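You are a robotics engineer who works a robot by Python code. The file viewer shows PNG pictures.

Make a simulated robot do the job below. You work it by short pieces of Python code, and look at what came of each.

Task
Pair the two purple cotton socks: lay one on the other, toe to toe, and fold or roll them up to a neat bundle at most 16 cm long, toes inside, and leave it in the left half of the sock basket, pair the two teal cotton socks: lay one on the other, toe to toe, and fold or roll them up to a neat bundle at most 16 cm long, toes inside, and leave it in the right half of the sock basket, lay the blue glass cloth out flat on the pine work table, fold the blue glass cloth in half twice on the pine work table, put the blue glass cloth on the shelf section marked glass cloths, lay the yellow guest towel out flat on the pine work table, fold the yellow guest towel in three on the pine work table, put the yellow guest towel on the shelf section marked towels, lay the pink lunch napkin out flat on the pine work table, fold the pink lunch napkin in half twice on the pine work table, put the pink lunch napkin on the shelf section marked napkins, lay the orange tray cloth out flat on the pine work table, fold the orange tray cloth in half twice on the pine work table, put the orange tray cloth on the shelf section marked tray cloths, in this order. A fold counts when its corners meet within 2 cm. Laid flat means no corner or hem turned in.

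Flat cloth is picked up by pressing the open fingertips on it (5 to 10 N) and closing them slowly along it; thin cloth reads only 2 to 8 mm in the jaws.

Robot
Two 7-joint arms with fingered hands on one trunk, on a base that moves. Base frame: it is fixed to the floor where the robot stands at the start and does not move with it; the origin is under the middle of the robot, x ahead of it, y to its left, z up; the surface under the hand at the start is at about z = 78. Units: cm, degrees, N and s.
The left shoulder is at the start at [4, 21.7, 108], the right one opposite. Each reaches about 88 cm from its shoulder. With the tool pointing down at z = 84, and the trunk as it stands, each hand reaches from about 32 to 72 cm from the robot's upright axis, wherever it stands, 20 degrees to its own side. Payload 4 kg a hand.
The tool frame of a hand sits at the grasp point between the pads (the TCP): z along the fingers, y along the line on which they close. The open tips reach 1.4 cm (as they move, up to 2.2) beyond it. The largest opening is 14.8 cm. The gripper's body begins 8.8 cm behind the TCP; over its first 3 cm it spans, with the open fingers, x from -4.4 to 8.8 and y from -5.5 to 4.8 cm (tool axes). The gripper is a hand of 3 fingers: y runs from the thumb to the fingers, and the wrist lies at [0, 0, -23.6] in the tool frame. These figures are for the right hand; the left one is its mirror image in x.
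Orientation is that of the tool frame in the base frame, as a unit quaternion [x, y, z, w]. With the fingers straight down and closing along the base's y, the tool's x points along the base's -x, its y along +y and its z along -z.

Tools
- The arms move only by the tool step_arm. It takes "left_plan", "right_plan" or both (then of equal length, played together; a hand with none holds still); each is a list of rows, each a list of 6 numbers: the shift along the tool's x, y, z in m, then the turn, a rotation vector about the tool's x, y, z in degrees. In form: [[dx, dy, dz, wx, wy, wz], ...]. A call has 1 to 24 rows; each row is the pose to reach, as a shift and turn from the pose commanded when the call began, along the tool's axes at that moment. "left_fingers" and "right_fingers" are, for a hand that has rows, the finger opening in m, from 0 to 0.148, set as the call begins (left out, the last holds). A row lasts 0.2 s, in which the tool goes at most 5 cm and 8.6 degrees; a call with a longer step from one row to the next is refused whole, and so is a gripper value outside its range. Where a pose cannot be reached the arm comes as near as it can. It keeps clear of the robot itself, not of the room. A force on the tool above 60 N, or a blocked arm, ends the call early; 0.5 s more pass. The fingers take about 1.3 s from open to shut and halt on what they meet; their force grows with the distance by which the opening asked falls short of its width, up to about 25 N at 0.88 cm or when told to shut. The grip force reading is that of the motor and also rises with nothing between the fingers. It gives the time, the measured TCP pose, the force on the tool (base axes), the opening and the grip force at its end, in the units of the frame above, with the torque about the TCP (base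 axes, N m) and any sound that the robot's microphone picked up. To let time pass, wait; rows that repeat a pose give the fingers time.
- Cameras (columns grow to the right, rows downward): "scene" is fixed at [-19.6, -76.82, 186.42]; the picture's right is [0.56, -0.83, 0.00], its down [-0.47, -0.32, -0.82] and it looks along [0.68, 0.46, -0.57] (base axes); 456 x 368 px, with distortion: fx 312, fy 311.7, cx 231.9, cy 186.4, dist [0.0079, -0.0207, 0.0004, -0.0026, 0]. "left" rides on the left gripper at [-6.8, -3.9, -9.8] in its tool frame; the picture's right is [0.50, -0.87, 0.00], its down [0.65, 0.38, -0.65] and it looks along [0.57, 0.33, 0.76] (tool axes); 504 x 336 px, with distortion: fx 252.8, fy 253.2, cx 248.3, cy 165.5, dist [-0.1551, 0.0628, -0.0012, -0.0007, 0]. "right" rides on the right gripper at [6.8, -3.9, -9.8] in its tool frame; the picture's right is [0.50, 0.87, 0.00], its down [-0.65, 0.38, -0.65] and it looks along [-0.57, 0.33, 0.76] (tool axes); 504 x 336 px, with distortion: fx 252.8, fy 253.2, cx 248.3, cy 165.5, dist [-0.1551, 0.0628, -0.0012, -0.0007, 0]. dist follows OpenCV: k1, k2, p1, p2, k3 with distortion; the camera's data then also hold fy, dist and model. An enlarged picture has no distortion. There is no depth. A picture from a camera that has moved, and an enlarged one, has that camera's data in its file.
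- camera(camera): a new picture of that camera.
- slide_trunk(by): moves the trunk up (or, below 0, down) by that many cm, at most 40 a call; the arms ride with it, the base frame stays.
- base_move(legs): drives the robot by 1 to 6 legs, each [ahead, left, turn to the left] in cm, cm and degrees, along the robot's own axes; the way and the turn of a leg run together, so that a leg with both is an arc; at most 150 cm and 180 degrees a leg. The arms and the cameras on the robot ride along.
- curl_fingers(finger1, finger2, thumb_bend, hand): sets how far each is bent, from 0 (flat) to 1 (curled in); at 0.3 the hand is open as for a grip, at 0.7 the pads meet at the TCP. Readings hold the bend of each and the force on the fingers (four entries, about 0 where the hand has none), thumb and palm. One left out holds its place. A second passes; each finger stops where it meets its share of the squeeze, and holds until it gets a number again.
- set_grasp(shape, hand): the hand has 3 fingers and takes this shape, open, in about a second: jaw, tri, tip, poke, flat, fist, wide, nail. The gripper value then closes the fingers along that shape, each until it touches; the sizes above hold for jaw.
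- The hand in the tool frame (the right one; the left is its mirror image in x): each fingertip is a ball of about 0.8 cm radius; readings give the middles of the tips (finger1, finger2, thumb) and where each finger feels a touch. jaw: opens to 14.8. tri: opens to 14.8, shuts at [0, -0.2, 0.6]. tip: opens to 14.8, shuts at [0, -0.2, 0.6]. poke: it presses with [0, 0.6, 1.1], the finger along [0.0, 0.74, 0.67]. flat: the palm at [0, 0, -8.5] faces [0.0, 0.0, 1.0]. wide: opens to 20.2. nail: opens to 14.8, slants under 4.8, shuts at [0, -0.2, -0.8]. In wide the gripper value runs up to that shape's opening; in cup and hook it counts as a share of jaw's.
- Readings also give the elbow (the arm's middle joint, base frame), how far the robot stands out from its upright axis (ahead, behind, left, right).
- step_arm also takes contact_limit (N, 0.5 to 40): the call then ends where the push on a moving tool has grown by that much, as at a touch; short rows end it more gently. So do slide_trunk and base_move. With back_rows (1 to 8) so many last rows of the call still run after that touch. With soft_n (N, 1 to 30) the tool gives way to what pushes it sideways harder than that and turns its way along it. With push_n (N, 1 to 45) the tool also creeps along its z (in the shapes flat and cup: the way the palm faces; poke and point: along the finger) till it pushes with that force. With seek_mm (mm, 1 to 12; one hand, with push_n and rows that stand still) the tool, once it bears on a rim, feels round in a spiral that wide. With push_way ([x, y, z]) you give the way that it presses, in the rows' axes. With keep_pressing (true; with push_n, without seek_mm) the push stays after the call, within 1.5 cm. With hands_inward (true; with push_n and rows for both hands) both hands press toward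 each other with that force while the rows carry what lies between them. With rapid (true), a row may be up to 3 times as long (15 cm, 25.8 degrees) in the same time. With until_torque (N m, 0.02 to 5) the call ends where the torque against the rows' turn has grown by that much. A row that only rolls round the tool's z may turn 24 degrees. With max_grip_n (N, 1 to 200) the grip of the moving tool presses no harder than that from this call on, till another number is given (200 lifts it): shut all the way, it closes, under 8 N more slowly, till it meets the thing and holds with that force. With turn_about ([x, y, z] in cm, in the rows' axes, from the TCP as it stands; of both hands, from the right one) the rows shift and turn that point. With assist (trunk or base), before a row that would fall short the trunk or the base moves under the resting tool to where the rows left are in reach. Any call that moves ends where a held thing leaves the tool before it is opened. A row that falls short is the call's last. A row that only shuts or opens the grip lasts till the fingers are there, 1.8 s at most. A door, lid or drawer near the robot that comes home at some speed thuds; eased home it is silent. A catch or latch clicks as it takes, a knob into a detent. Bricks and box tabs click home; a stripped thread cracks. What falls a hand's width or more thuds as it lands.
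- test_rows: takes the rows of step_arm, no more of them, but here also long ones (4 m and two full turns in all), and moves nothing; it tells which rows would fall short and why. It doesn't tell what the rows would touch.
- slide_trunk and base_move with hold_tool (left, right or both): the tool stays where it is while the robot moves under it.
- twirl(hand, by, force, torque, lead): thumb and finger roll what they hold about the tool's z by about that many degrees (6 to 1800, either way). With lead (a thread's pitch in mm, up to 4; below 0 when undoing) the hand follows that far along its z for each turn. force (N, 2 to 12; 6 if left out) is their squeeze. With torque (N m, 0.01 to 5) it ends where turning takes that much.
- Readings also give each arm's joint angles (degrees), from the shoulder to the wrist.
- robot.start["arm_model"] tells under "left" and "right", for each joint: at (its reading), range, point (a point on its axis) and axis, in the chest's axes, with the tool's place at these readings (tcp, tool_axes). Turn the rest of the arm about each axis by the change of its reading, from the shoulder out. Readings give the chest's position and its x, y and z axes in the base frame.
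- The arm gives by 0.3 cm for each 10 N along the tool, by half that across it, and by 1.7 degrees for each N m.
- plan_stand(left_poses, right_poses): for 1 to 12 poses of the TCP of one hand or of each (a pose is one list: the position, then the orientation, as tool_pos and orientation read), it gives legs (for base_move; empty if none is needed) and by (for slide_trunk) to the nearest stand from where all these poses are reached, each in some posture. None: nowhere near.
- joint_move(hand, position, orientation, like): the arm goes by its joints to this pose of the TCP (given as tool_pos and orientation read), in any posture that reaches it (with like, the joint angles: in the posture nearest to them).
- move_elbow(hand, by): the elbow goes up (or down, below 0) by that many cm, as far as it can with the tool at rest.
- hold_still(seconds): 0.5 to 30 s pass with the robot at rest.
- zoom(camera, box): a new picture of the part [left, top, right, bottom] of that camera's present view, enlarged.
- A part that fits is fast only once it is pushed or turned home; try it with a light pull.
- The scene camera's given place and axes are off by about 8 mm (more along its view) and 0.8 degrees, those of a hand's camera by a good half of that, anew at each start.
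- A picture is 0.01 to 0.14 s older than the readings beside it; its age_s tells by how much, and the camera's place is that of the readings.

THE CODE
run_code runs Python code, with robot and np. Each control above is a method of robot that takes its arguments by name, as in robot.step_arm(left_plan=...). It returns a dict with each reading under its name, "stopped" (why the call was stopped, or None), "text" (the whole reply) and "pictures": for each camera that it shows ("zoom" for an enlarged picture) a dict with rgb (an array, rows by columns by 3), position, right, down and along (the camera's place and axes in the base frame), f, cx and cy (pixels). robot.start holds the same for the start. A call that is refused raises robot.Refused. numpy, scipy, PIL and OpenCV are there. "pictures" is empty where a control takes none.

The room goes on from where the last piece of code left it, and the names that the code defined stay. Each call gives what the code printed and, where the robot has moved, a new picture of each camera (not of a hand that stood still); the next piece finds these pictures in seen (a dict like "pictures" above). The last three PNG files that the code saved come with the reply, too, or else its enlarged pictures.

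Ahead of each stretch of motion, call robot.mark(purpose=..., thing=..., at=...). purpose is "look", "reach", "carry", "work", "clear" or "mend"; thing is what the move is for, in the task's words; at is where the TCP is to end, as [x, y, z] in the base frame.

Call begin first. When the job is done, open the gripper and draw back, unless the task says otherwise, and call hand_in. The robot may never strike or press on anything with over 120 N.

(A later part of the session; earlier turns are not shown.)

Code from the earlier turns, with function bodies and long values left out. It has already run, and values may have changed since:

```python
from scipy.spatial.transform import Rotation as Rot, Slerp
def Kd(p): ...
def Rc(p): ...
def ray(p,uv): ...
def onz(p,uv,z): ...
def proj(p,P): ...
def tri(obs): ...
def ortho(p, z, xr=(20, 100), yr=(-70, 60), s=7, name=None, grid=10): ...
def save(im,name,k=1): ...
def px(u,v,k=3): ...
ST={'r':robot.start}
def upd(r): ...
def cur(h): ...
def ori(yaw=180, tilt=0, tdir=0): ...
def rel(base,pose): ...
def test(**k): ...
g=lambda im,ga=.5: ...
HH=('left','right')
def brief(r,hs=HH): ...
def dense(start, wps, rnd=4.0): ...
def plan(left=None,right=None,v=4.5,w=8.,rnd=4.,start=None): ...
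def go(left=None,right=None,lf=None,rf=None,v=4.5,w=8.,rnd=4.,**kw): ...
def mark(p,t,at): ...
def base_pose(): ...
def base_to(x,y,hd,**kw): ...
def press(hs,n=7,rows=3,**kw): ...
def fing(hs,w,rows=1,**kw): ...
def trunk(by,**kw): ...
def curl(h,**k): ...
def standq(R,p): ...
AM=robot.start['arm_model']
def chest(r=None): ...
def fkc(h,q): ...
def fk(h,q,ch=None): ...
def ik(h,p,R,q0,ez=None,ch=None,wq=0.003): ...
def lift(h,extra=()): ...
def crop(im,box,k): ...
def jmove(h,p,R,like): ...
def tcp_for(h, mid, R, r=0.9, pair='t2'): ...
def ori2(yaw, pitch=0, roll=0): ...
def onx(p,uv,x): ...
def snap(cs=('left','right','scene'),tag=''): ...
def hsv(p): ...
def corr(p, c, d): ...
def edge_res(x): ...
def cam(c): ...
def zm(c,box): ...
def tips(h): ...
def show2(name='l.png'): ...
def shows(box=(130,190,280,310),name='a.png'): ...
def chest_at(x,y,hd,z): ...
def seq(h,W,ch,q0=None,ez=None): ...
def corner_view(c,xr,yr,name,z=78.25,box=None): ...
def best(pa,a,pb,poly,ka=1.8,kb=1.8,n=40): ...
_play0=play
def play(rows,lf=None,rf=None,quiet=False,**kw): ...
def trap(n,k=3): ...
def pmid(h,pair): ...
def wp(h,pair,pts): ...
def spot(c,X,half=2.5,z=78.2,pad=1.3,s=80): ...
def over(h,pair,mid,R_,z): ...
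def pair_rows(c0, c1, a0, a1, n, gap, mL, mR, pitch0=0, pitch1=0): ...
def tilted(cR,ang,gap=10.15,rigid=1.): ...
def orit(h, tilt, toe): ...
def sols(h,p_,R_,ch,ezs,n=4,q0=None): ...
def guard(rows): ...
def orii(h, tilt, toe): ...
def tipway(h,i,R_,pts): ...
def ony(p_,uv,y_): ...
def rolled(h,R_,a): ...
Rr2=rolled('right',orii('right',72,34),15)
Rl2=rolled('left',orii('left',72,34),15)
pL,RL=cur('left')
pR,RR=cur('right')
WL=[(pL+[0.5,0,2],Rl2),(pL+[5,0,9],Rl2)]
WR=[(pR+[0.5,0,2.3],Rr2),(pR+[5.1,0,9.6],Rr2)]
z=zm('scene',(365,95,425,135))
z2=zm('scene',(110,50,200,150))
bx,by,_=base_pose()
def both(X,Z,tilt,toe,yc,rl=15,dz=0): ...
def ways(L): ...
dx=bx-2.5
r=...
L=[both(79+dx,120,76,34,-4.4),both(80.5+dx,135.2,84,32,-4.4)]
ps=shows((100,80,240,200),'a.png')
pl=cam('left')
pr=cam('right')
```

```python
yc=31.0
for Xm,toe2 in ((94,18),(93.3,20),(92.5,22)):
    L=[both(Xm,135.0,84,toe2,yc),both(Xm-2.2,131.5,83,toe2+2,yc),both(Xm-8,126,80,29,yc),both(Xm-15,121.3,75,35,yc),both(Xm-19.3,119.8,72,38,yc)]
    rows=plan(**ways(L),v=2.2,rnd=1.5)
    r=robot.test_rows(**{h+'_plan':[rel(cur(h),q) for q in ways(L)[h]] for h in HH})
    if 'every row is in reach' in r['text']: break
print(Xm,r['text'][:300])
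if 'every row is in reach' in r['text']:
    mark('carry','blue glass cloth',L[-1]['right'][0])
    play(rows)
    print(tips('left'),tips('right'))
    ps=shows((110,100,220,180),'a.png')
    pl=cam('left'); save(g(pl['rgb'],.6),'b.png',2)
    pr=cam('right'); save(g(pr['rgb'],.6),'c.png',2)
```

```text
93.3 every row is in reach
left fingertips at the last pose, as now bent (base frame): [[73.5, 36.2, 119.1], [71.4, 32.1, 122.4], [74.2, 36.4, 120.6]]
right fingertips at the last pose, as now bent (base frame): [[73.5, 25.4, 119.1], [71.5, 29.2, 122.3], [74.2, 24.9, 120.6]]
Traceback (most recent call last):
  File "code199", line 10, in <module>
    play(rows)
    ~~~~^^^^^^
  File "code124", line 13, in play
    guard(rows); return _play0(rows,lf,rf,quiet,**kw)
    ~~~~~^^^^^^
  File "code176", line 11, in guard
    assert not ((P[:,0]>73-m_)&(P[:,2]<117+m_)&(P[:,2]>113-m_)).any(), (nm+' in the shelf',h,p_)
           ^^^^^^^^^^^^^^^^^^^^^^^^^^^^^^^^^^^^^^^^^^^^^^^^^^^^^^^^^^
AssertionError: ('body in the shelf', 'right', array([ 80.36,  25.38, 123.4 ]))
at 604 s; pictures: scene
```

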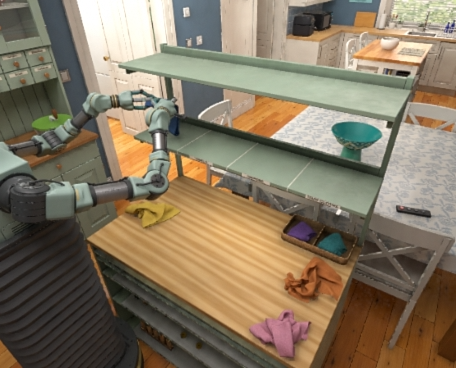

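```python
def handpts(h):
    sx=1 if h=='right' else -1
    T=np.array(ST['r'][h+'_fingertips']); P=[];Rd=[]
    for t in T:
        u=t[:2]/max(np.linalg.norm(t[:2]),1e-6)
        P.append(t);Rd.append(.8)
    dirs=[np.array([.866*sx,.5]),np.array([-.866*sx,.5]),np.array([0,-1.])]
    for t,u in zip(T,dirs):
        b=np.r_[u*3.9,-8.5]; k=(b+t)/2+np.r_[u*1.3,0]
        for s in np.linspace(0,1,5): P+= [b+(k-b)*s,k+(t-k)*s]; Rd+=[1.0,.9]
    for a in np.arange(0,360,20):
        for z in (-8.5,-11,-13.6): P.append([4.8*np.cos(np.radians(a)),4.8*np.sin(np.radians(a)),z]); Rd.append(0)
    P.append([6.8*sx,-3.9,-9.8]);Rd.append(2.)
    return np.array(P),np.array(Rd)
def boxd(P,lo,hi):
    return np.linalg.norm(np.maximum(np.maximum(np.array(lo)-P,P-np.array(hi)),0),axis=1)
BOX={'shelf':([73,-70,114.8],[103,46,117]),'upper':([70,-70,149],[103,46,153]),'table':([33.2,-69,69],[103,45,78])}
def clear(rows):
    for h,v in rows.items():
        P,Rd=handpts(h)
        for nm,(lo,hi) in BOX.items():
            c=[(boxd(p_+R_.apply(P),lo,hi)-Rd).min() for p_,R_ in v]
            if min(c)<5: print(h,nm,np.round(c,1).tolist())
L=[both(93.3,135,84,20,31),both(91.1,131.5,82,22,31),both(85.3,126.3,76,29,31),both(78.3,122.1,69,35,31),both(74,119.9,68,38,31)]
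rows=plan(**ways(L),v=2.2,rnd=1.5)
print(len(rows['left'])); clear(rows)
test(**{h:v[:24] for h,v in rows.items()})
for h in HH: print(h,ST['r'][h+'_fingertips'],ST['r'][h+'_bend'])
```

```text
18
left shelf [14.3, 14.3, 14.2, 14.2, 14.1, 14.0, 12.2, 10.5, 9.2, 7.8, 6.5, 5.4, 4.4, 3.4, 2.4, 1.4, 1.2, 1.0]
right shelf [14.1, 14.1, 14.1, 14.1, 14.1, 13.9, 12.2, 10.5, 9.1, 7.8, 6.5, 5.3, 4.3, 3.3, 2.3, 1.4, 1.1, 1.0]
every row is in reach
left fingertips at the last pose, as now bent (base frame): [[73.5, 36.2, 119.3], [71.5, 32.1, 122.6], [74.2, 36.4, 120.6]]
right fingertips at the last pose, as now bent (base frame): [[73.4, 25.4, 119.3], [71.7, 29.2, 122.6], [74.2, 24.9, 120.7]]
left [[-0.93, 0.65, 0.51], [4.41, 2.63, 0.63], [0.01, -0.61, 0.44]] [0.68, 0.47, 0.7]
right [[0.87, 0.81, 0.46], [-4.24, 2.54, 0.57], [-0.03, -0.67, 0.39]] [0.69, 0.47, 0.69]
at 604 s; pictures: scene
```

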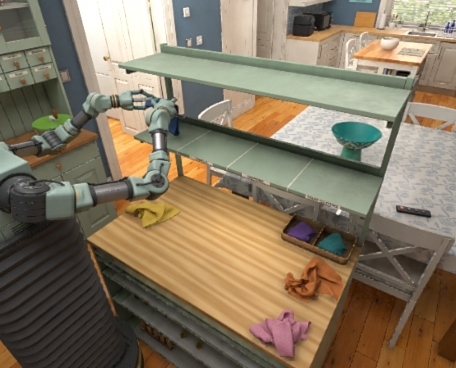

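```python
mark('carry','blue glass cloth',L[-1]['right'][0])
r=_play0(rows)
```

```text
L p [73.42, 36.37, 120.45] F [-0.1, 0.1, -0.4] w 0.17 g 0.0 q [55, 24, -38, 93, -146, 57, 48] el [36, 66, 115]
R p [73.55, 25.06, 120.47] F [-0.2, 0.6, -1.1] w 0.26 g 0.1 q [56, 27, -42, 92, -142, 53, 49] el [36, -5, 116]
at 609 s; pictures: scene, right, left
```

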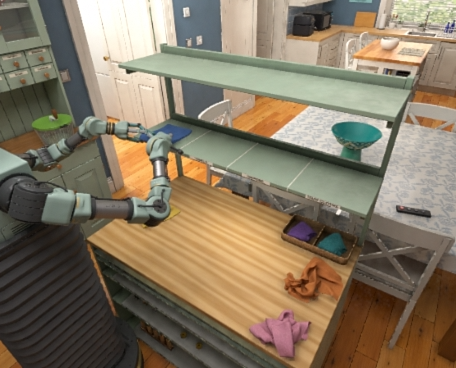

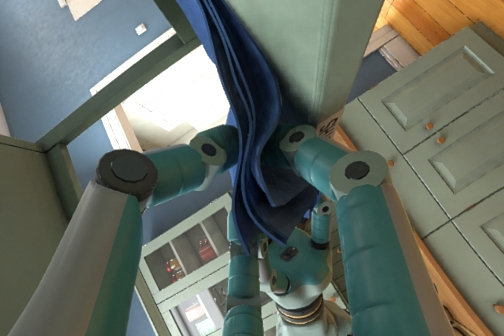

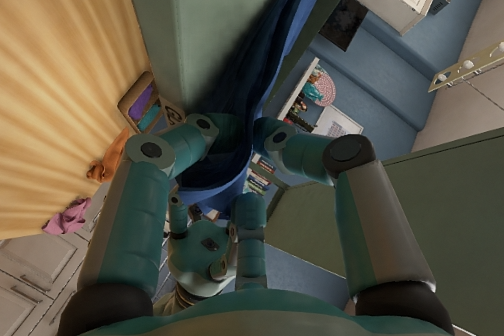

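```python
z_=robot.zoom(camera='scene',box=[125,105,215,165])
```

```text
at 610 s; pictures: 903_zoom.png
```

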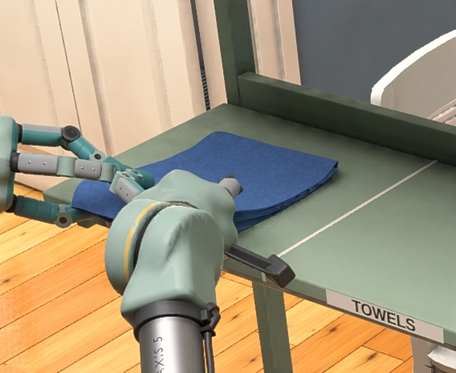

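```python
pl_,Rl_=cur('left'); pr_,Rr_=cur('right')
mark('clear','blue glass cloth',pr_+[-7,-2,-1])
for h in HH: curl(h,thumb_bend=.45)
W_={h:[(cur(h)[0]+np.array([a,s*b,c]),cur(h)[1]) for a,b,c in ((-1.6,0.2,-.4),(-3.5,0.8,-1.8),(-7,2,-2.2))] for h,s in (('left',1),('right',-1))}
rows=plan(**W_,v=1.5,rnd=1); clear(rows)
r=_play0(rows)
```

```text
left bend [0.74, 0.47, 0.45] tips [[-0.11, 0.18, 0.15], [4.38, 2.57, 0.61], [0.05, -5.43, 0.63]] w 3.98 g 0.1 ff [0.0, 0.0, 0.0, 0.1, 0.0, 0.0] F [0.2, 0.0, 0.1] None
right bend [0.74, 0.47, 0.49] tips [[0.09, 0.06, 0.12], [-4.24, 2.54, 0.57], [-0.01, -4.88, 0.72]] w 3.51 g 0.2 ff [0.0, 0.1, 0.1, 0.0, 0.0, 0.0] F [-0.6, -0.6, 0.3] None
left shelf [2.0, 2.1, 2.1, 2.9, 3.2, 3.4, 3.6]
right shelf [2.0, 2.1, 2.2, 2.9, 2.9, 3.3, 3.5]
L p [66.45, 38.33, 118.12] F [-0.7, 0.3, 0.9] w 3.98 g 0.1 q [46, 31, -37, 110, -152, 60, 56] el [31, 70, 112]
R p [66.37, 23.05, 118.3] F [-0.5, 0.2, 0.0] w 3.98 g 0.0 q [47, 34, -39, 109, -149, 56, 57] el [31, -9, 113]
at 616 s; pictures: scene, right, left
```

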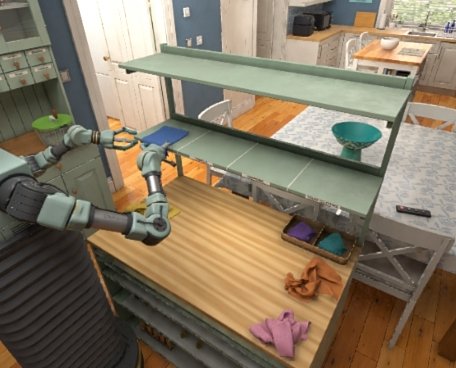

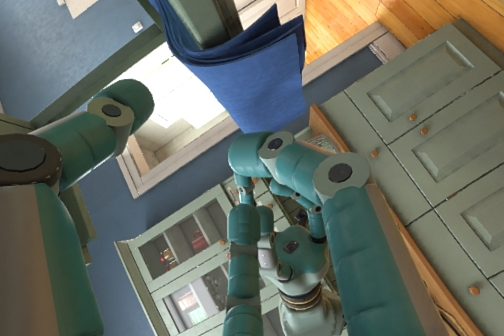

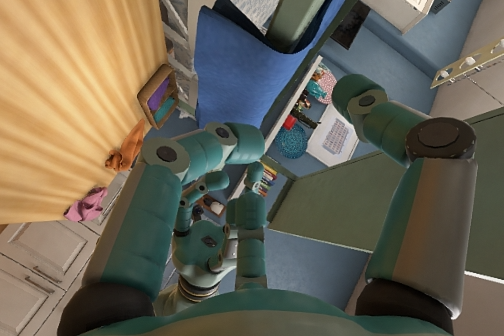

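```python
zs=zm('scene',[125,110,205,175]); save(g(zs['rgb'],.8),'a.png',1.8)
ortho(zs,117.8,(62,104),(12,50),18,'b.png',grid=5)
pr=cam('right'); save(g(pr['rgb'],.7),'c.png',1.8)
```

```text
at 618 s; pictures: a.png, b.png, c.png
```

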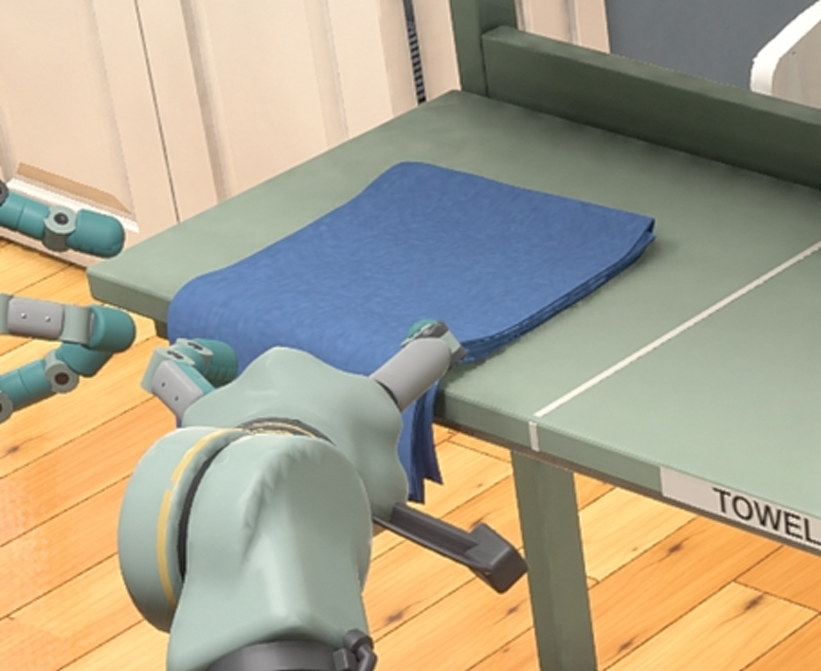

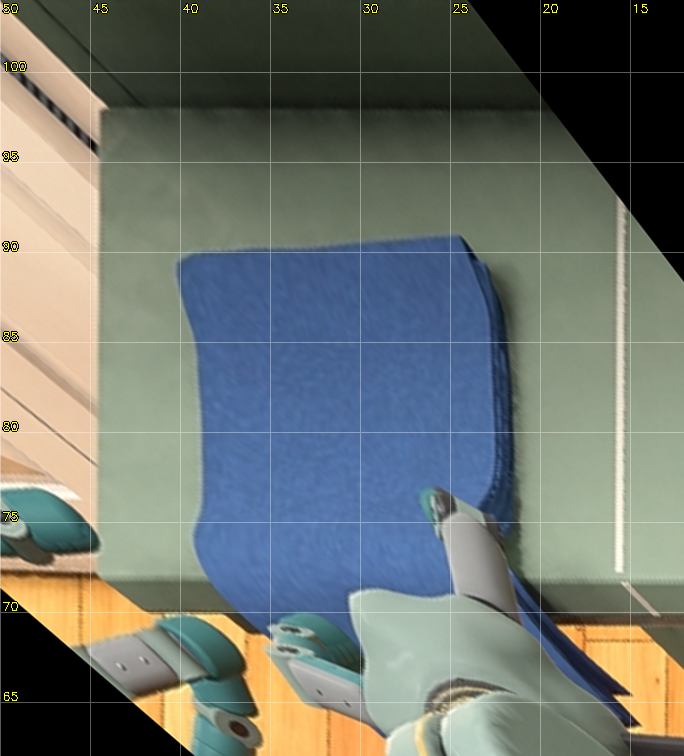

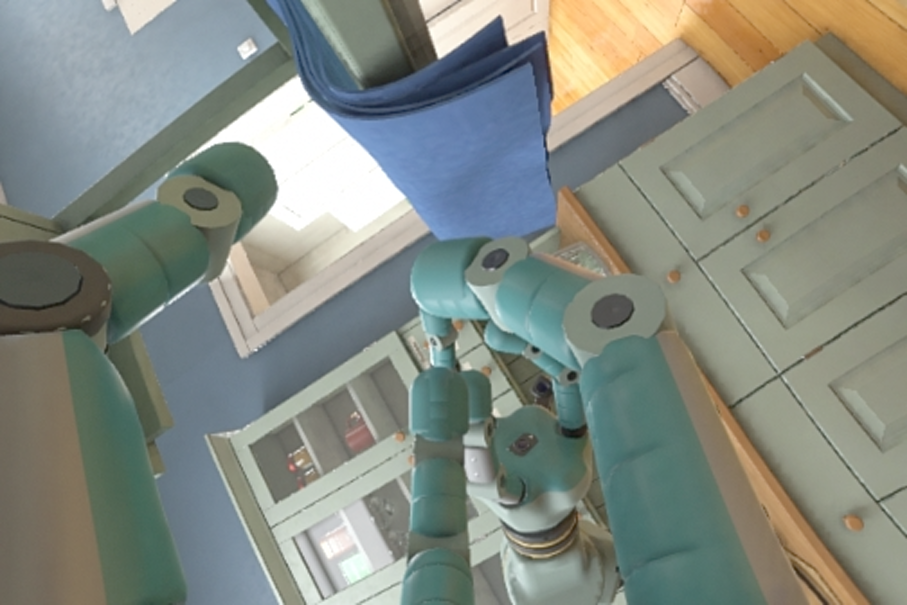

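```python
Rp=ori(180+15,63,15)
tl=np.array([[5.6,3.2,.7],[-5.6,3.2,.7]])
off=Rp.apply(tl.mean(0)); print(Rp.apply(tl))
P0=np.array([79.5,30.6,118.9])-off
Wr=[(np.array([65,24,124.]),Slerp([0,1],Rot.concatenate([cur('right')[1],Rp]))(.5)),(P0+[-6,-1,3],Rp),(P0+[0,0,1.2],Rp)]
Wl=[(np.array([56,52,117.]),cur('left')[1])]
rows=plan(left=Wl,right=Wr,v=3.5,rnd=3); print(len(rows['right'])); clear(rows)
test(right=rows['right']+[(P0,Rp),(P0+[4,0,0],Rp),(P0+[7.5,0,0],Rp)],left=rows['left']+[rows['left'][-1]]*3)
```

```text
[[ 0.65 -5.62 -3.17]
 [-2.25  5.19 -3.17]]
10
left shelf [3.8, 4.4, 5.1, 5.9, 6.7, 7.8, 9.0, 10.9, 13.6, 14.8]
right shelf [4.8, 6.9, 8.1, 8.5, 8.0, 6.8, 5.1, 4.2, 3.3, 2.8]
every row is in reach
left fingertips at the last pose, as now bent (base frame): [[56.1, 52.0, 116.9], [54.2, 47.9, 119.2], [60.1, 54.7, 119.6]]
right fingertips at the last pose, as now bent (base frame): [[88.0, 30.7, 121.9], [86.2, 34.8, 119.5], [90.8, 31.6, 126.6]]
at 618 s; pictures: scene
```

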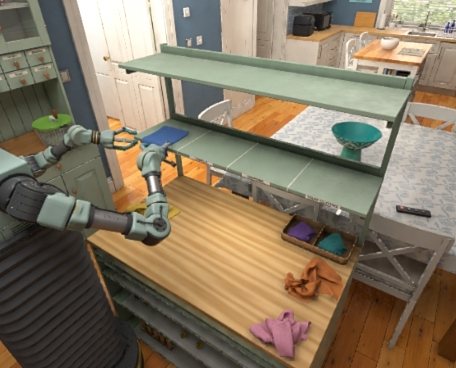

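```python
mark('reach','blue glass cloth',P0+[0,0,1.2])
r=_play0(rows,rf=11.3)
print(tips('right').round(2),r['right_shape'],r['right_bend'])
```

```text
L p [56.09, 52.16, 117.07] F [0.1, -0.2, 0.1] w 3.98 g 0.1 q [24, 57, -21, 126, -132, 46, 55] el [18, 83, 115]
R p [80.32, 30.77, 123.37] F [0.6, 0.3, 0.1] w 11.23 g 0.0 q [90, 15, -86, 74, -159, 61, 45] el [43, 3, 133]
[[ 80.92  25.07 120.29]
 [ 77.92  35.91 120.22]
 [ 83.63  31.7  128.8 ]] jaw [0.39, 0.39, 0.4]
at 620 s; pictures: scene, right, left
```

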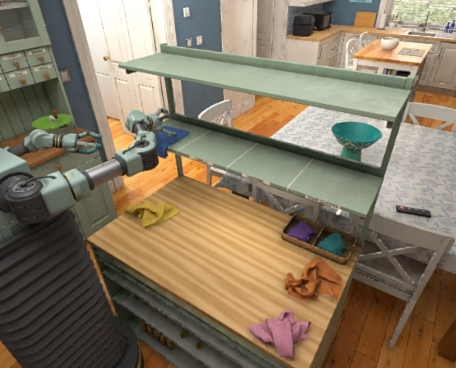

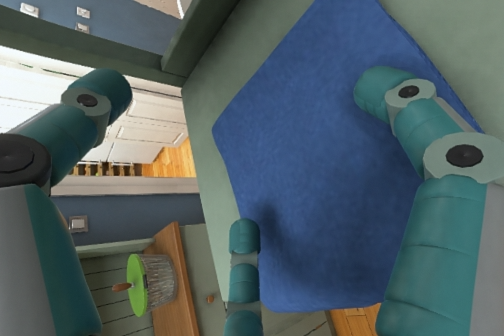

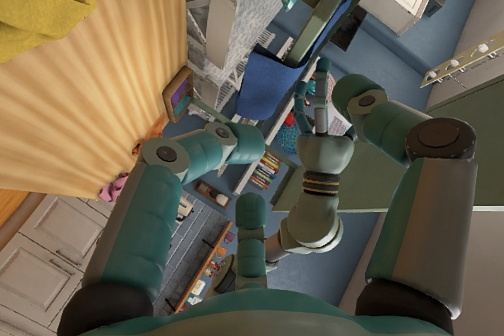

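```python
pr=cam('right')
print('rail base',onz(pr,[[182,88],[215,40],[238,4]],117).round(1))
print('fold far-left corner',onz(pr,[[211,130],[262,65],[312,4]],118.3).round(1))
print('left side',onz(pr,[[232,200],[262,300]],117.8).round(1))
print('front',onz(pr,[[255,318],[385,305]],117).round(1))
```

```text
rail base [[ 98.9  45.6 117. ]
 [ 98.7  37.1 117. ]
 [ 99.   32.4 117. ]]
fold far-left corner [[ 88.2  39.7 118.3]
 [ 89.   31.6 118.3]
 [ 89.4  26.2 118.3]]
left side [[ 81.2  39.8 117.8]
 [ 72.8  39.3 117.8]]
front [[ 71.2  41.8 117. ]
 [ 71.5  30.3 117. ]]
at 620 s; pictures: none, as the robot has not moved
```

```python
p_,R_=cur('right'); dw=R_.inv().apply([0,0,-1.]).tolist()
mark('work','blue glass cloth',p_+[7.5,0,-1.6])
r=_play0({'right':[(p_+[0,0,-.7],R_),(p_+[0,0,-1.15],R_)]})
r=press('right',3,rows=3,push_way=dw); print(tips('right').round(2),r['right_finger forces'])
p_,R_=cur('right')
r=_play0({'right':[(p_+[7.5*s,0,0],R_) for s in trap(11,2)]},push_n=3,push_way=dw); print(tips('right').round(2))
```

```text
R p [80.46, 30.68, 122.2] F [0.0, -0.4, -0.4] w 11.23 g 0.1 q [88, 15, -86, 74, -161, 60, 46] el [42, 3, 132]
R p [80.47, 30.83, 121.78] F [0.3, -0.1, 0.1] w 11.23 g 0.1 q [88, 15, -86, 74, -161, 60, 46] el [42, 3, 132]
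[[ 81.07  25.13 118.7 ]
 [ 78.07  35.97 118.63]
 [ 83.78  31.76 127.21]] [0.0, 0.0, 0.0, 0.0, 0.0, 0.0]
R p [88.03, 30.73, 121.29] F [-1.2, 0.4, 3.7] w 11.27 g 0.0 q [87, 2, -82, 40, -143, 42, 27] el [43, 11, 131]
[[ 88.62  25.03 118.22]
 [ 85.62  35.86 118.13]
 [ 91.35  31.67 126.71]]
at 626 s; pictures: scene, right
```

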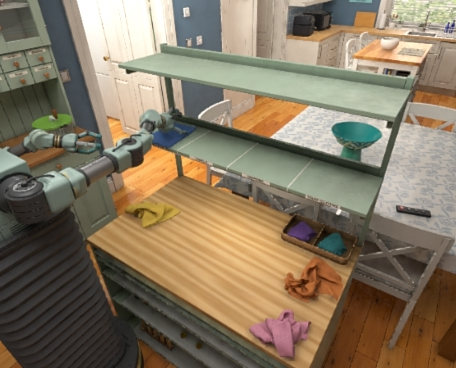

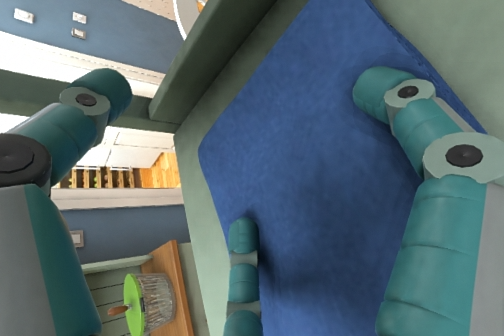

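```python
pr=cam('right')
print('fold',onz(pr,[[198,147],[255,70],[308,2]],118.3).round(1))
zs=zm('scene',[130,110,205,170]); save(g(zs['rgb'],.8),'a.png',1.8)
pl=cam('left'); zl=zm('left',[220,0,380,130]); save(g(zl['rgb'],.6),'b.png',1.8)
```

```text
fold [[ 93.5  39.2 118.3]
 [ 94.5  30.7 118.3]
 [ 95.   25.7 118.3]]
at 626 s; pictures: a.png, b.png
```

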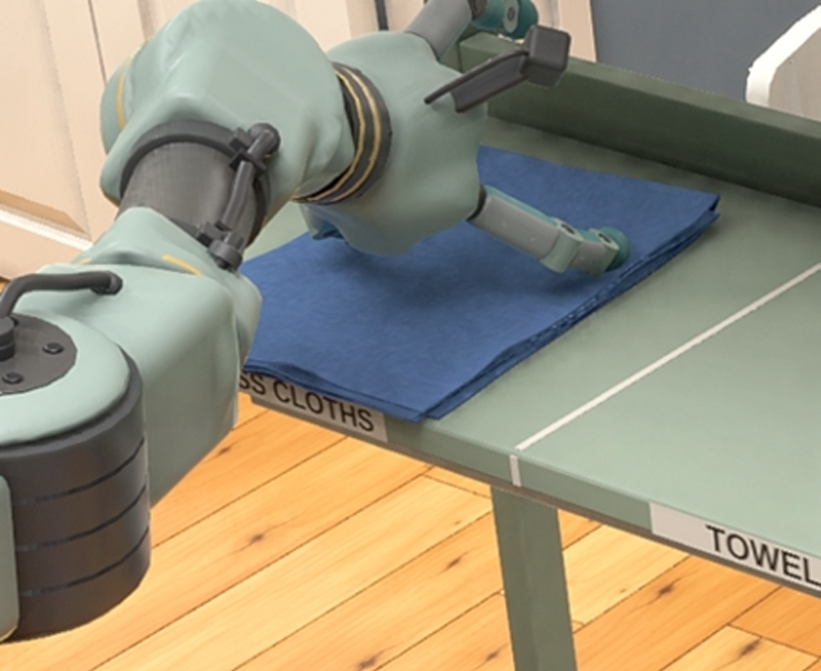

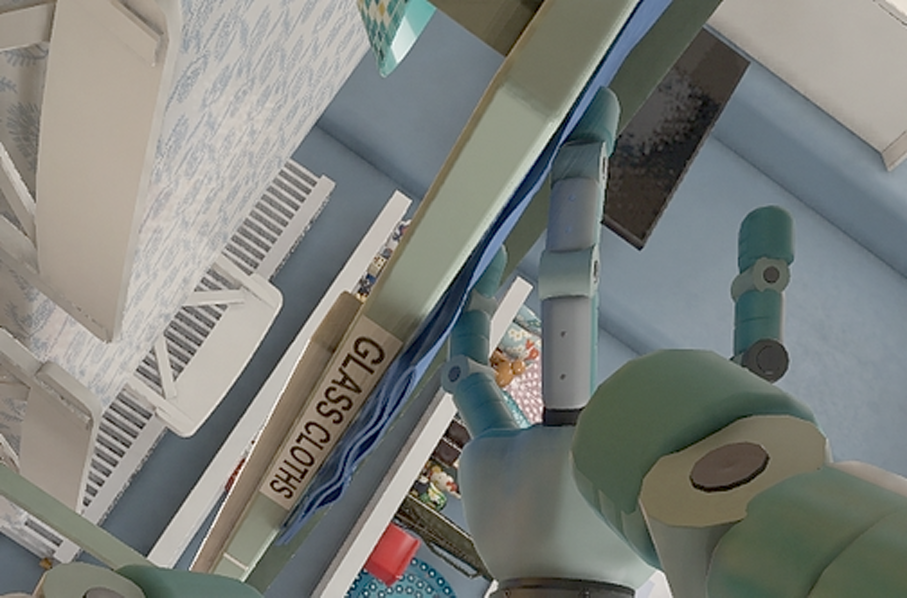

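```python
p_,R_=cur('right')
t_=test(right=[(p_+[2.2,0,0],R_)])
if 'every row' in t_['text']:
    mark('work','blue glass cloth',p_+[2.2,0,0])
    r=_play0({'right':[(p_+[2.2*s,0,0],R_) for s in (.2,.5,.8,1)]},push_n=3,push_way=dw); print(tips('right').round(2))
    p_,R_=cur('right')
    mark('clear','blue glass cloth',[70,24,126])
    rows=plan(right=[(p_+[-.3,0,1.5],R_),(p_+[-4,0,3.5],R_),(np.array([70,24,126.]),R_)],v=4,rnd=1.5); clear(rows)
    r=_play0(rows)
```

```text
right hand would fall short: row 1 (row 1: the arm is stretched; short by 0.4 cm and 0.0 degrees; no clear posture reaches the last pose from here; it does with the base 10.0 cm ahead and 0.0 to the left; with assist the robot looks for a place from which the rows are in reach)
right fingertips at the last pose, as now bent (base frame): [[90.7, 25.1, 118.0], [87.8, 35.9, 118.0], [93.4, 31.6, 126.6]]
at 626 s; pictures: scene
```

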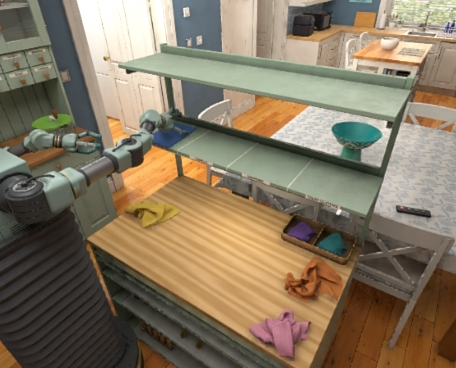

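```python
p_,R_=cur('right'); m_=np.array(ST['r']['right_fingertips'])[:2].mean(0); c_=p_+R_.apply(m_)
rw=[]
for s in (.2,.5,.8,1):
    Rs=Rot.from_rotvec(np.array([np.sin(np.radians(15)),-np.cos(np.radians(15)),0])*np.radians(5*s))*R_
    rw.append((c_+[2.1*s,0,0]-Rs.apply(m_),Rs))
clear({'right':rw}); t_=test(right=rw)
if 'every row' in t_['text']:
    mark('work','blue glass cloth',rw[-1][0])
    r=_play0({'right':rw},push_n=3,push_way=dw); print(tips('right').round(2))
    p_,R_=cur('right')
    mark('clear','blue glass cloth',[70,24,126])
    rows=plan(right=[(p_+[-.3,0,1.5],R_),(p_+[-4,0,3.5],R_),(np.array([70,24,126.]),R_)],v=4,rnd=1.5); clear(rows)
    r=_play0(rows)
```

```text
right shelf [0.2, 0.2, 0.2, 0.2]
every row is in reach
right fingertips at the last pose, as now bent (base frame): [[90.6, 25.1, 118.0], [87.7, 35.9, 118.0], [92.6, 31.4, 126.9]]
R p [90.06, 30.73, 121.5] F [-1.8, 0.6, 3.1] w 11.33 g 0.1 q [85, -1, -79, 31, -142, 32, 27] el [43, 13, 131]
[[ 90.92  25.11 118.34]
 [ 87.95  35.92 118.24]
 [ 92.9   31.52 127.21]]
right shelf [2.1, 3.8, 4.1, 4.3, 4.5, 4.9, 5.3]
R p [75.61, 26.4, 125.37] F [-0.5, 0.7, -0.4] w 11.33 g 0.1 q [111, 22, -120, 94, -165, 52, 86] el [39, -1, 144]
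  ! right hand out of reach, approached as far as the arm can: row 5 (row 5: joint 5 at its end (1 is at the shoulder); short by 0.9 cm and 0.0 degrees)
at 630 s; pictures: scene, right
```

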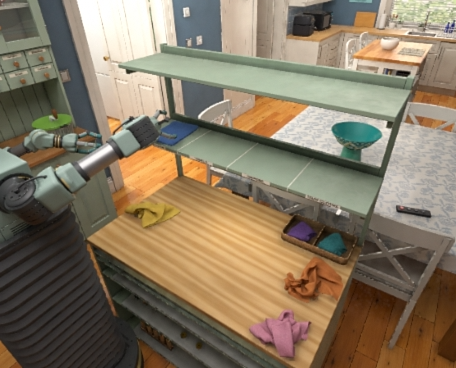

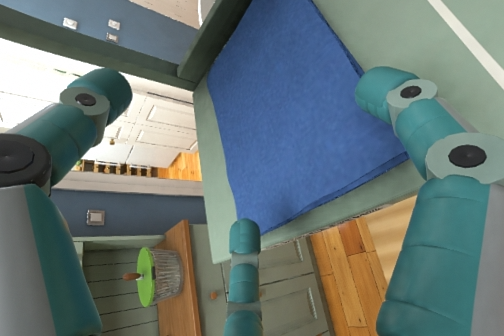

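```python
zs=zm('scene',[150,115,200,155]); save(g(zs['rgb'],.8),'a.png',1.8)
zr=zm('right',[330,110,430,200]); save(g(zr['rgb'],.8),'b.png',1.8)
pr=cam('right'); ortho(pr,117.3,(70,100),(17,45),26,'c.png',grid=2)
```

```text
at 630 s; pictures: a.png, b.png, c.png
```

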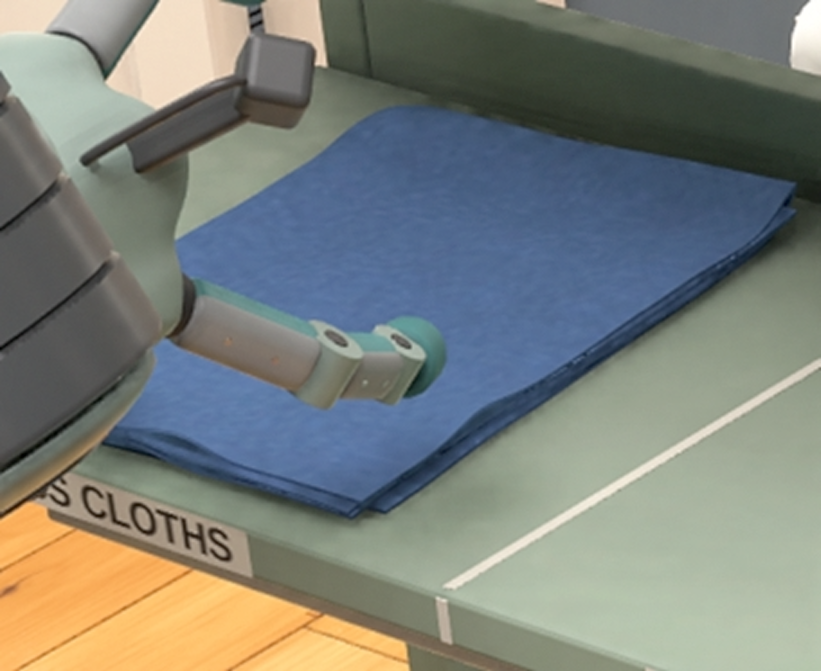

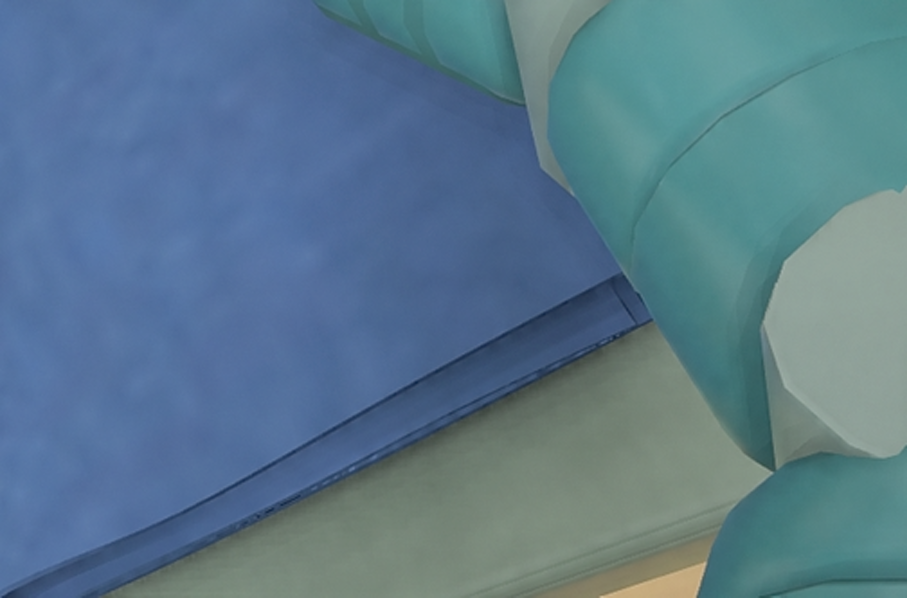

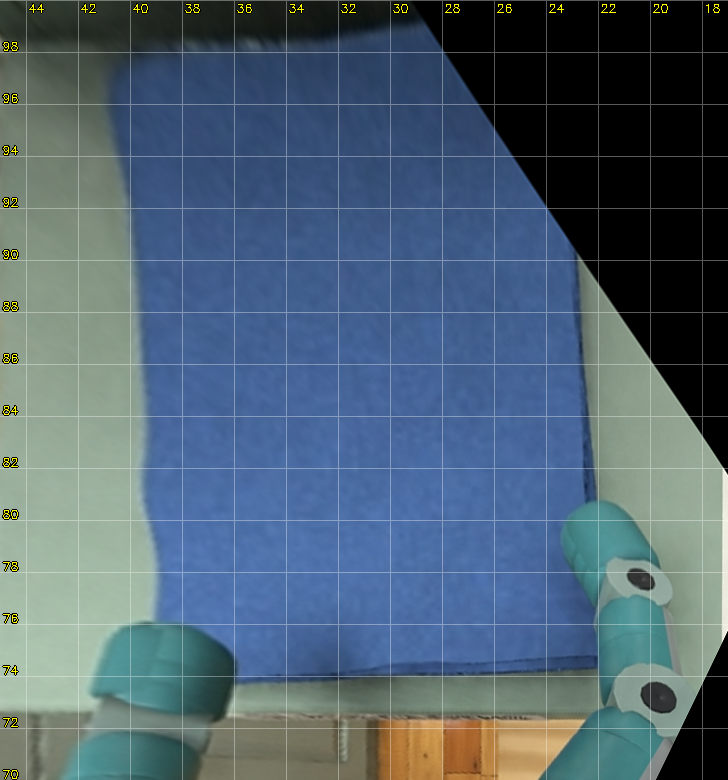

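```python
zs=zm('scene',[118,190,188,240]); save(g(zs['rgb'],.8),'a.png',2)
ortho(zs,78.6,(46,82),(14,52),22,'b.png',grid=5)
zl=zm('left',[0,0,150,100]); save(g(zl['rgb'],.8),'c.png',1.6)
```

```text
at 630 s; pictures: a.png, b.png, c.png
```

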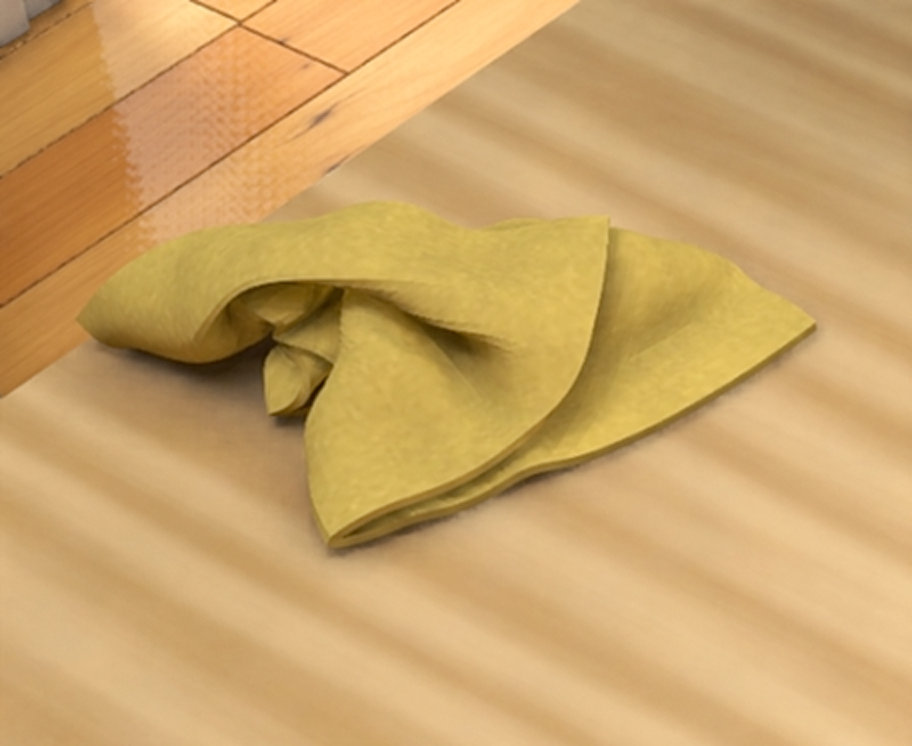

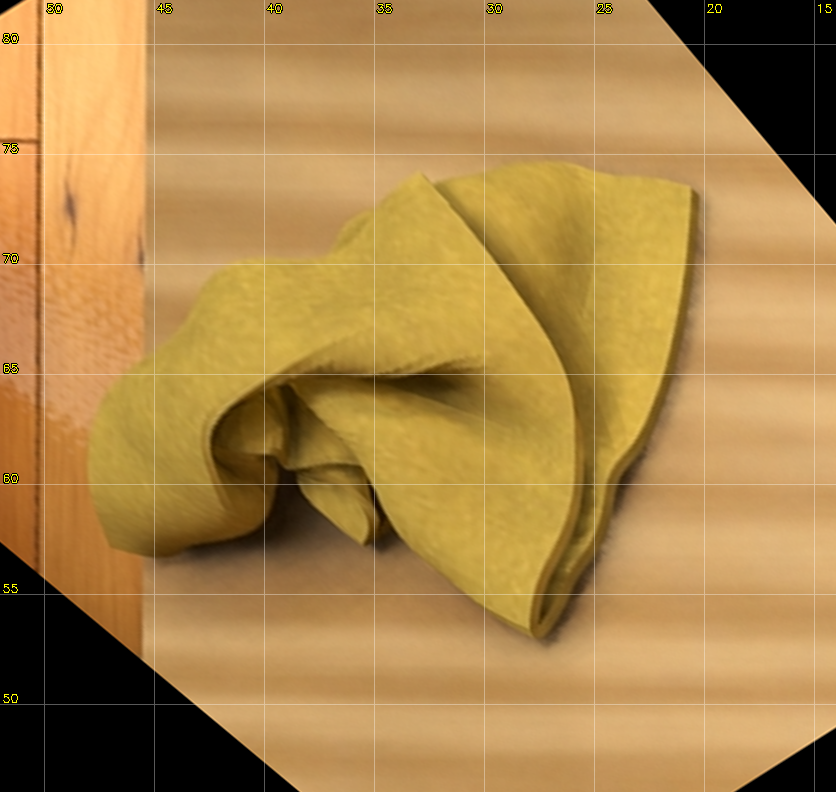

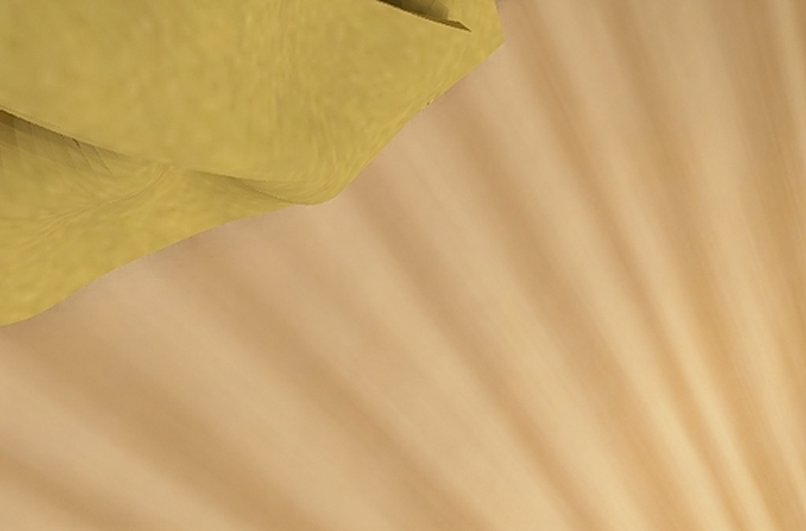

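```python
pr_,Rr_=cur('right'); pl_,Rl_=cur('left')
Wr=[(np.array([66,20,127.]),ori2(200,42,18)),(np.array([56,18,122.]),ori2(210,15,0))]
Wl=[(np.array([58,46,120.]),ori2(150,15,0))]
rows=plan(left=Wl,right=Wr,v=4.5,rnd=5); print(len(rows['right'])); clear(rows)
test(**rows)
for h in HH:
    print(h,AM[h]['range'])
    for q,e,pts in seq(h,rows[h][::3],chest()): print(np.round(q).astype(int),round(e,2))
```

```text
12
right shelf [4.4, 4.8, 5.3, 6.2, 7.2, 8.3, 9.7, 11.1, 11.2, 11.2, 11.7, 12.0]
every row is in reach
left fingertips at the last pose, as now bent (base frame): [[58.0, 46.2, 120.0], [54.0, 43.6, 118.3], [62.7, 43.4, 120.7]]
right fingertips at the last pose, as now bent (base frame): [[56.1, 11.6, 121.5], [50.7, 21.3, 120.1], [61.5, 21.3, 122.9]]
left [[-66.0, 170.0], [-23.0, 147.0], [-147.0, 147.0], [2.0, 144.0], [-164.0, 164.0], [-164.0, 164.0], [-172.0, 172.0]]
[  89   71 -105  125 -161   19  114] 0.03
[ 113   61 -120  121 -117   30   66] 0.01
[ 109   52 -105  114 -110   61   37] 0.0
[ 105   39  -95  105 -118   92   15] 0.0
right [[-66.0, 170.0], [-23.0, 147.0], [-147.0, 147.0], [2.0, 144.0], [-164.0, 164.0], [-164.0, 164.0], [-172.0, 172.0]]
[ 109   24 -115   95 -160   52   77] 0.0
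[ 111   34 -106  101 -134   56   46] 0.0
[ 110   37  -98  102 -121   72   23] 0.0
[ 107   34  -91  102 -123   98    9] 0.0
at 630 s; pictures: scene
```

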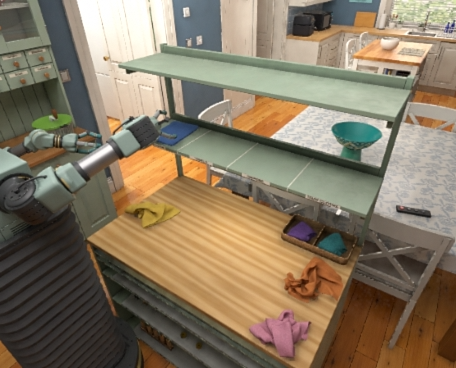

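```python
mark('reach','yellow guest towel',[58,35.5,97])
r=play(rows,lf=7,rf=7)
base_to(2.4,21,0)
r=trunk(109.5-ST['r']['chest position'][2]); brief(r)
```

```text
L p [57.88, 46.09, 120.04] F [0.7, -0.2, 0.0] w 7.02 g 0.0 q [97, 33, -81, 101, -136, 118, -2] el [39, 71, 137]
R p [56.06, 18.07, 121.94] F [-0.8, 0.3, -0.2] w 6.91 g 0.1 q [132, 24, -129, 103, -88, 70, 15] el [33, -3, 155]
base [2.91, 21.01, -0.2] None
chest [3.22, 20.93, 109.48] None
L p [57.83, 35.71, 96.96] F [0.1, 0.5, -0.1] w 7.02 g 0.0 q [98, 33, -81, 101, -135, 118, -2] el [38, 60, 114]
R p [56.15, 7.73, 99.04] F [-0.4, 0.1, 0.5] w 6.91 g 0.0 q [132, 24, -129, 102, -88, 70, 15] el [33, -13, 131]
at 639 s; pictures: scene, right, left
```

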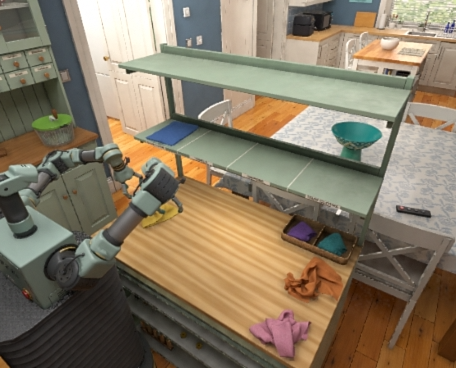

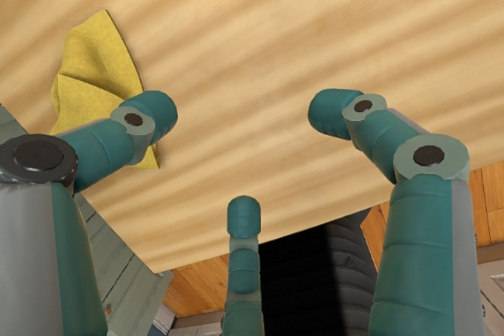

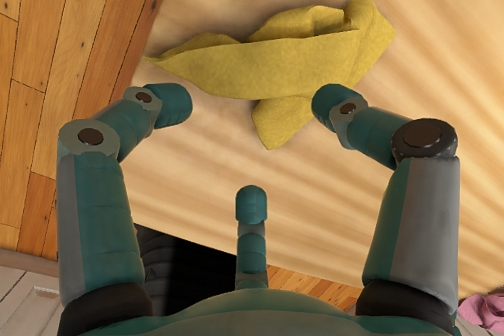

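```python
zl=zm('left',[130,0,410,160]); save(g(zl['rgb'],.8),'a.png',1.8)
zr=zm('right',[30,0,180,180]); save(g(zr['rgb'],.8),'b.png',1.8)
print(zl['rgb'].shape,zr['rgb'].shape, zs['rgb'].shape)
```

```text
(332, 504, 3) (332, 504, 3) (373, 456, 3)
at 639 s; pictures: a.png, b.png
```

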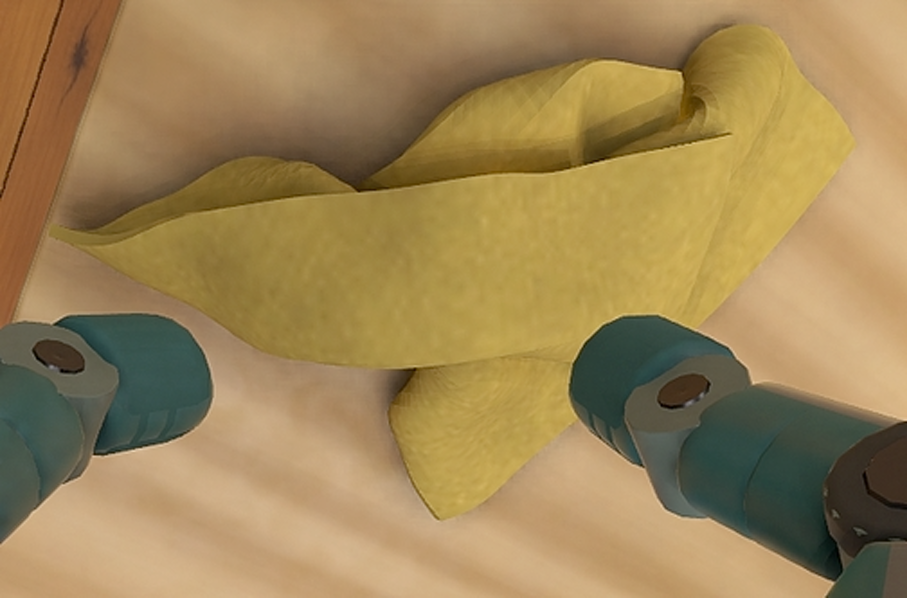

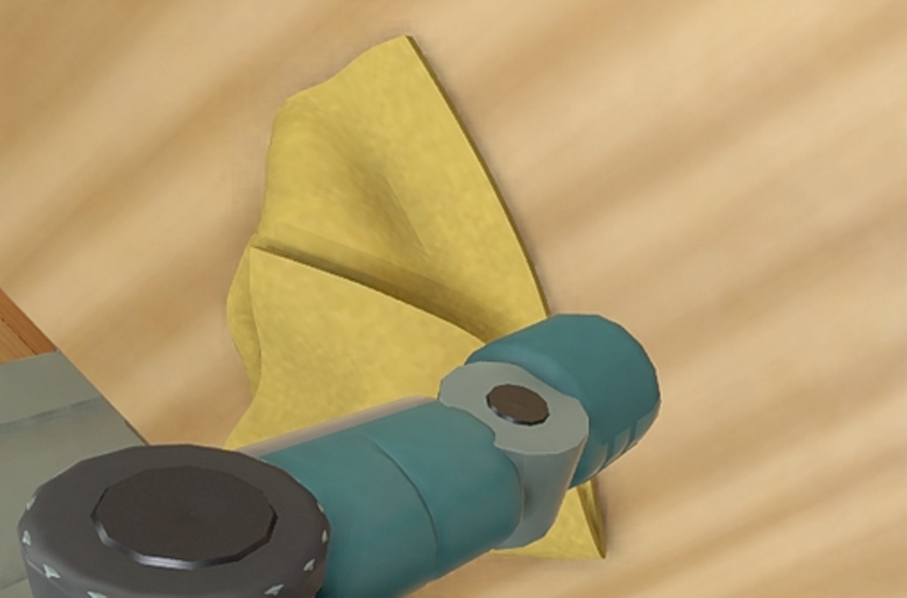

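```python
oL=lambda u,v:(zl,px(u,v,1.8)); oR=lambda u,v:(zr,px(u,v,1.8)); oS=lambda u,v:(zs,px(u,v,2))
B,e=tri([oL(731,134),oR(251,248),oS(609,218)]); print('B',B.round(2),np.round(e,2))
A,e=tri([oL(854,142),oR(407,37),oS(816,323)]); print('A',A.round(2),np.round(e,2))
F,e=tri([oL(440,518),oR(604,557),oS(332,546)]); print('fold',F.round(2),np.round(e,2))
T,e=tri([oL(50,228),oS(78,319)]); print('left tip',T.round(2),np.round(e,2))
# long edge from B
for s_ in [(604,280),(590,345),(570,390),(520,440),(430,495)]:
    print('long',best(zs,s_,zr,[(251,248),(330,272),(410,303),(490,340),(540,390),(590,480),(604,557)],2,1.8))
for s_ in [(560,218),(470,230),(385,202),(250,224),(150,252)]:
    print('short',best(zs,s_,zl,[(731,134),(640,152),(555,171),(440,181),(340,194),(200,210),(110,240),(50,228)],2,1.8))
```

```text
B [69.65 27.7  83.62] [0.02 0.07 0.08]
A [73.52 20.68 78.43] [0.   0.06 0.07]
fold [52.96 27.23 78.85] [0.09 0.06 0.06]
left tip [56.51 45.49 79.65] [0.15 0.15]
long (array([58.3 , 15.14, 93.53]), 0.0, array([586., 473.]))
long (array([64.63, 24.17, 82.  ]), 0.0, array([445., 319.]))
long (array([62.05, 22.75, 82.15]), 0.0, array([513., 363.]))
long (array([67.82, 33.69, 70.19]), 0.0, array([418., 307.]))
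long (array([77.39, 53.52, 50.25]), 0.0, array([330., 272.]))
short (array([68.48, 29.18, 83.77]), 0.01, array([675., 145.]))
short (array([66.12, 31.98, 83.55]), 0.01, array([557., 171.]))
short (array([64.37, 34.68, 85.04]), 0.0, array([467., 179.]))
short (array([61.11, 39.27, 84.16]), 0.0, array([272., 202.]))
short (array([58.41, 42.44, 83.2 ]), 0.0, array([138., 231.]))
at 639 s; pictures: none, as the robot has not moved
```

```python
print('ridge',best(zs,(735,263),zr,[(340,70),(290,100),(272,130),(262,210)],2,1.8), best(zs,(690,243),zr,[(340,70),(290,100),(272,130),(262,210)],2,1.8))
print('ridge L/R',tri([oL(790,52),oR(287,102)]),tri([oL(682,72),oR(257,236)]))
Rg=ori(295,66,85)
tp=np.array(ST['r']['right_fingertips']); print(tp, Rg.apply(tp).round(2))
pre=tipway('right',1,Rg,[(66.3,19.5,81.6)])[0]
mid_=(np.array([61,12,91.]),Slerp([0,1],Rot.concatenate([cur('right')[1],Rg]))(.65))
rows=plan(right=[mid_,pre],v=4,rnd=5); print(len(rows['right'])); clear(rows)
test(right=rows['right']+tipway('right',1,Rg,[(66.8,28,81.3)]))
```

```text
ridge (array([73.83, 25.17, 79.5 ]), 0.0, array([300.,  94.])) (array([72.9 , 26.67, 80.57]), 0.01, array([271., 140.]))
ridge L/R (array([73.78, 25.68, 79.75]), [0.016641551658268958, 0.016641551658266165]) (array([70.74, 29.32, 81.31]), [0.09473921130833295, 0.0947392113083753])
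[[ 3.65  2.12  0.58]
 [-3.67  2.02  0.6 ]
 [ 0.02 -4.31  0.62]] [[ 4.25  0.16 -0.25]
 [-2.24 -0.72 -3.52]
 [-1.95  2.27  3.17]]
14
right table [18.1, 17.0, 16.0, 14.9, 13.8, 12.7, 11.7, 10.6, 9.6, 7.8, 6.3, 4.8, 3.4, 2.7]
every row is in reach
right fingertips at the last pose, as now bent (base frame): [[73.2, 29.0, 84.5], [66.7, 28.0, 81.1], [66.9, 31.0, 87.9]]
at 639 s; pictures: scene
```

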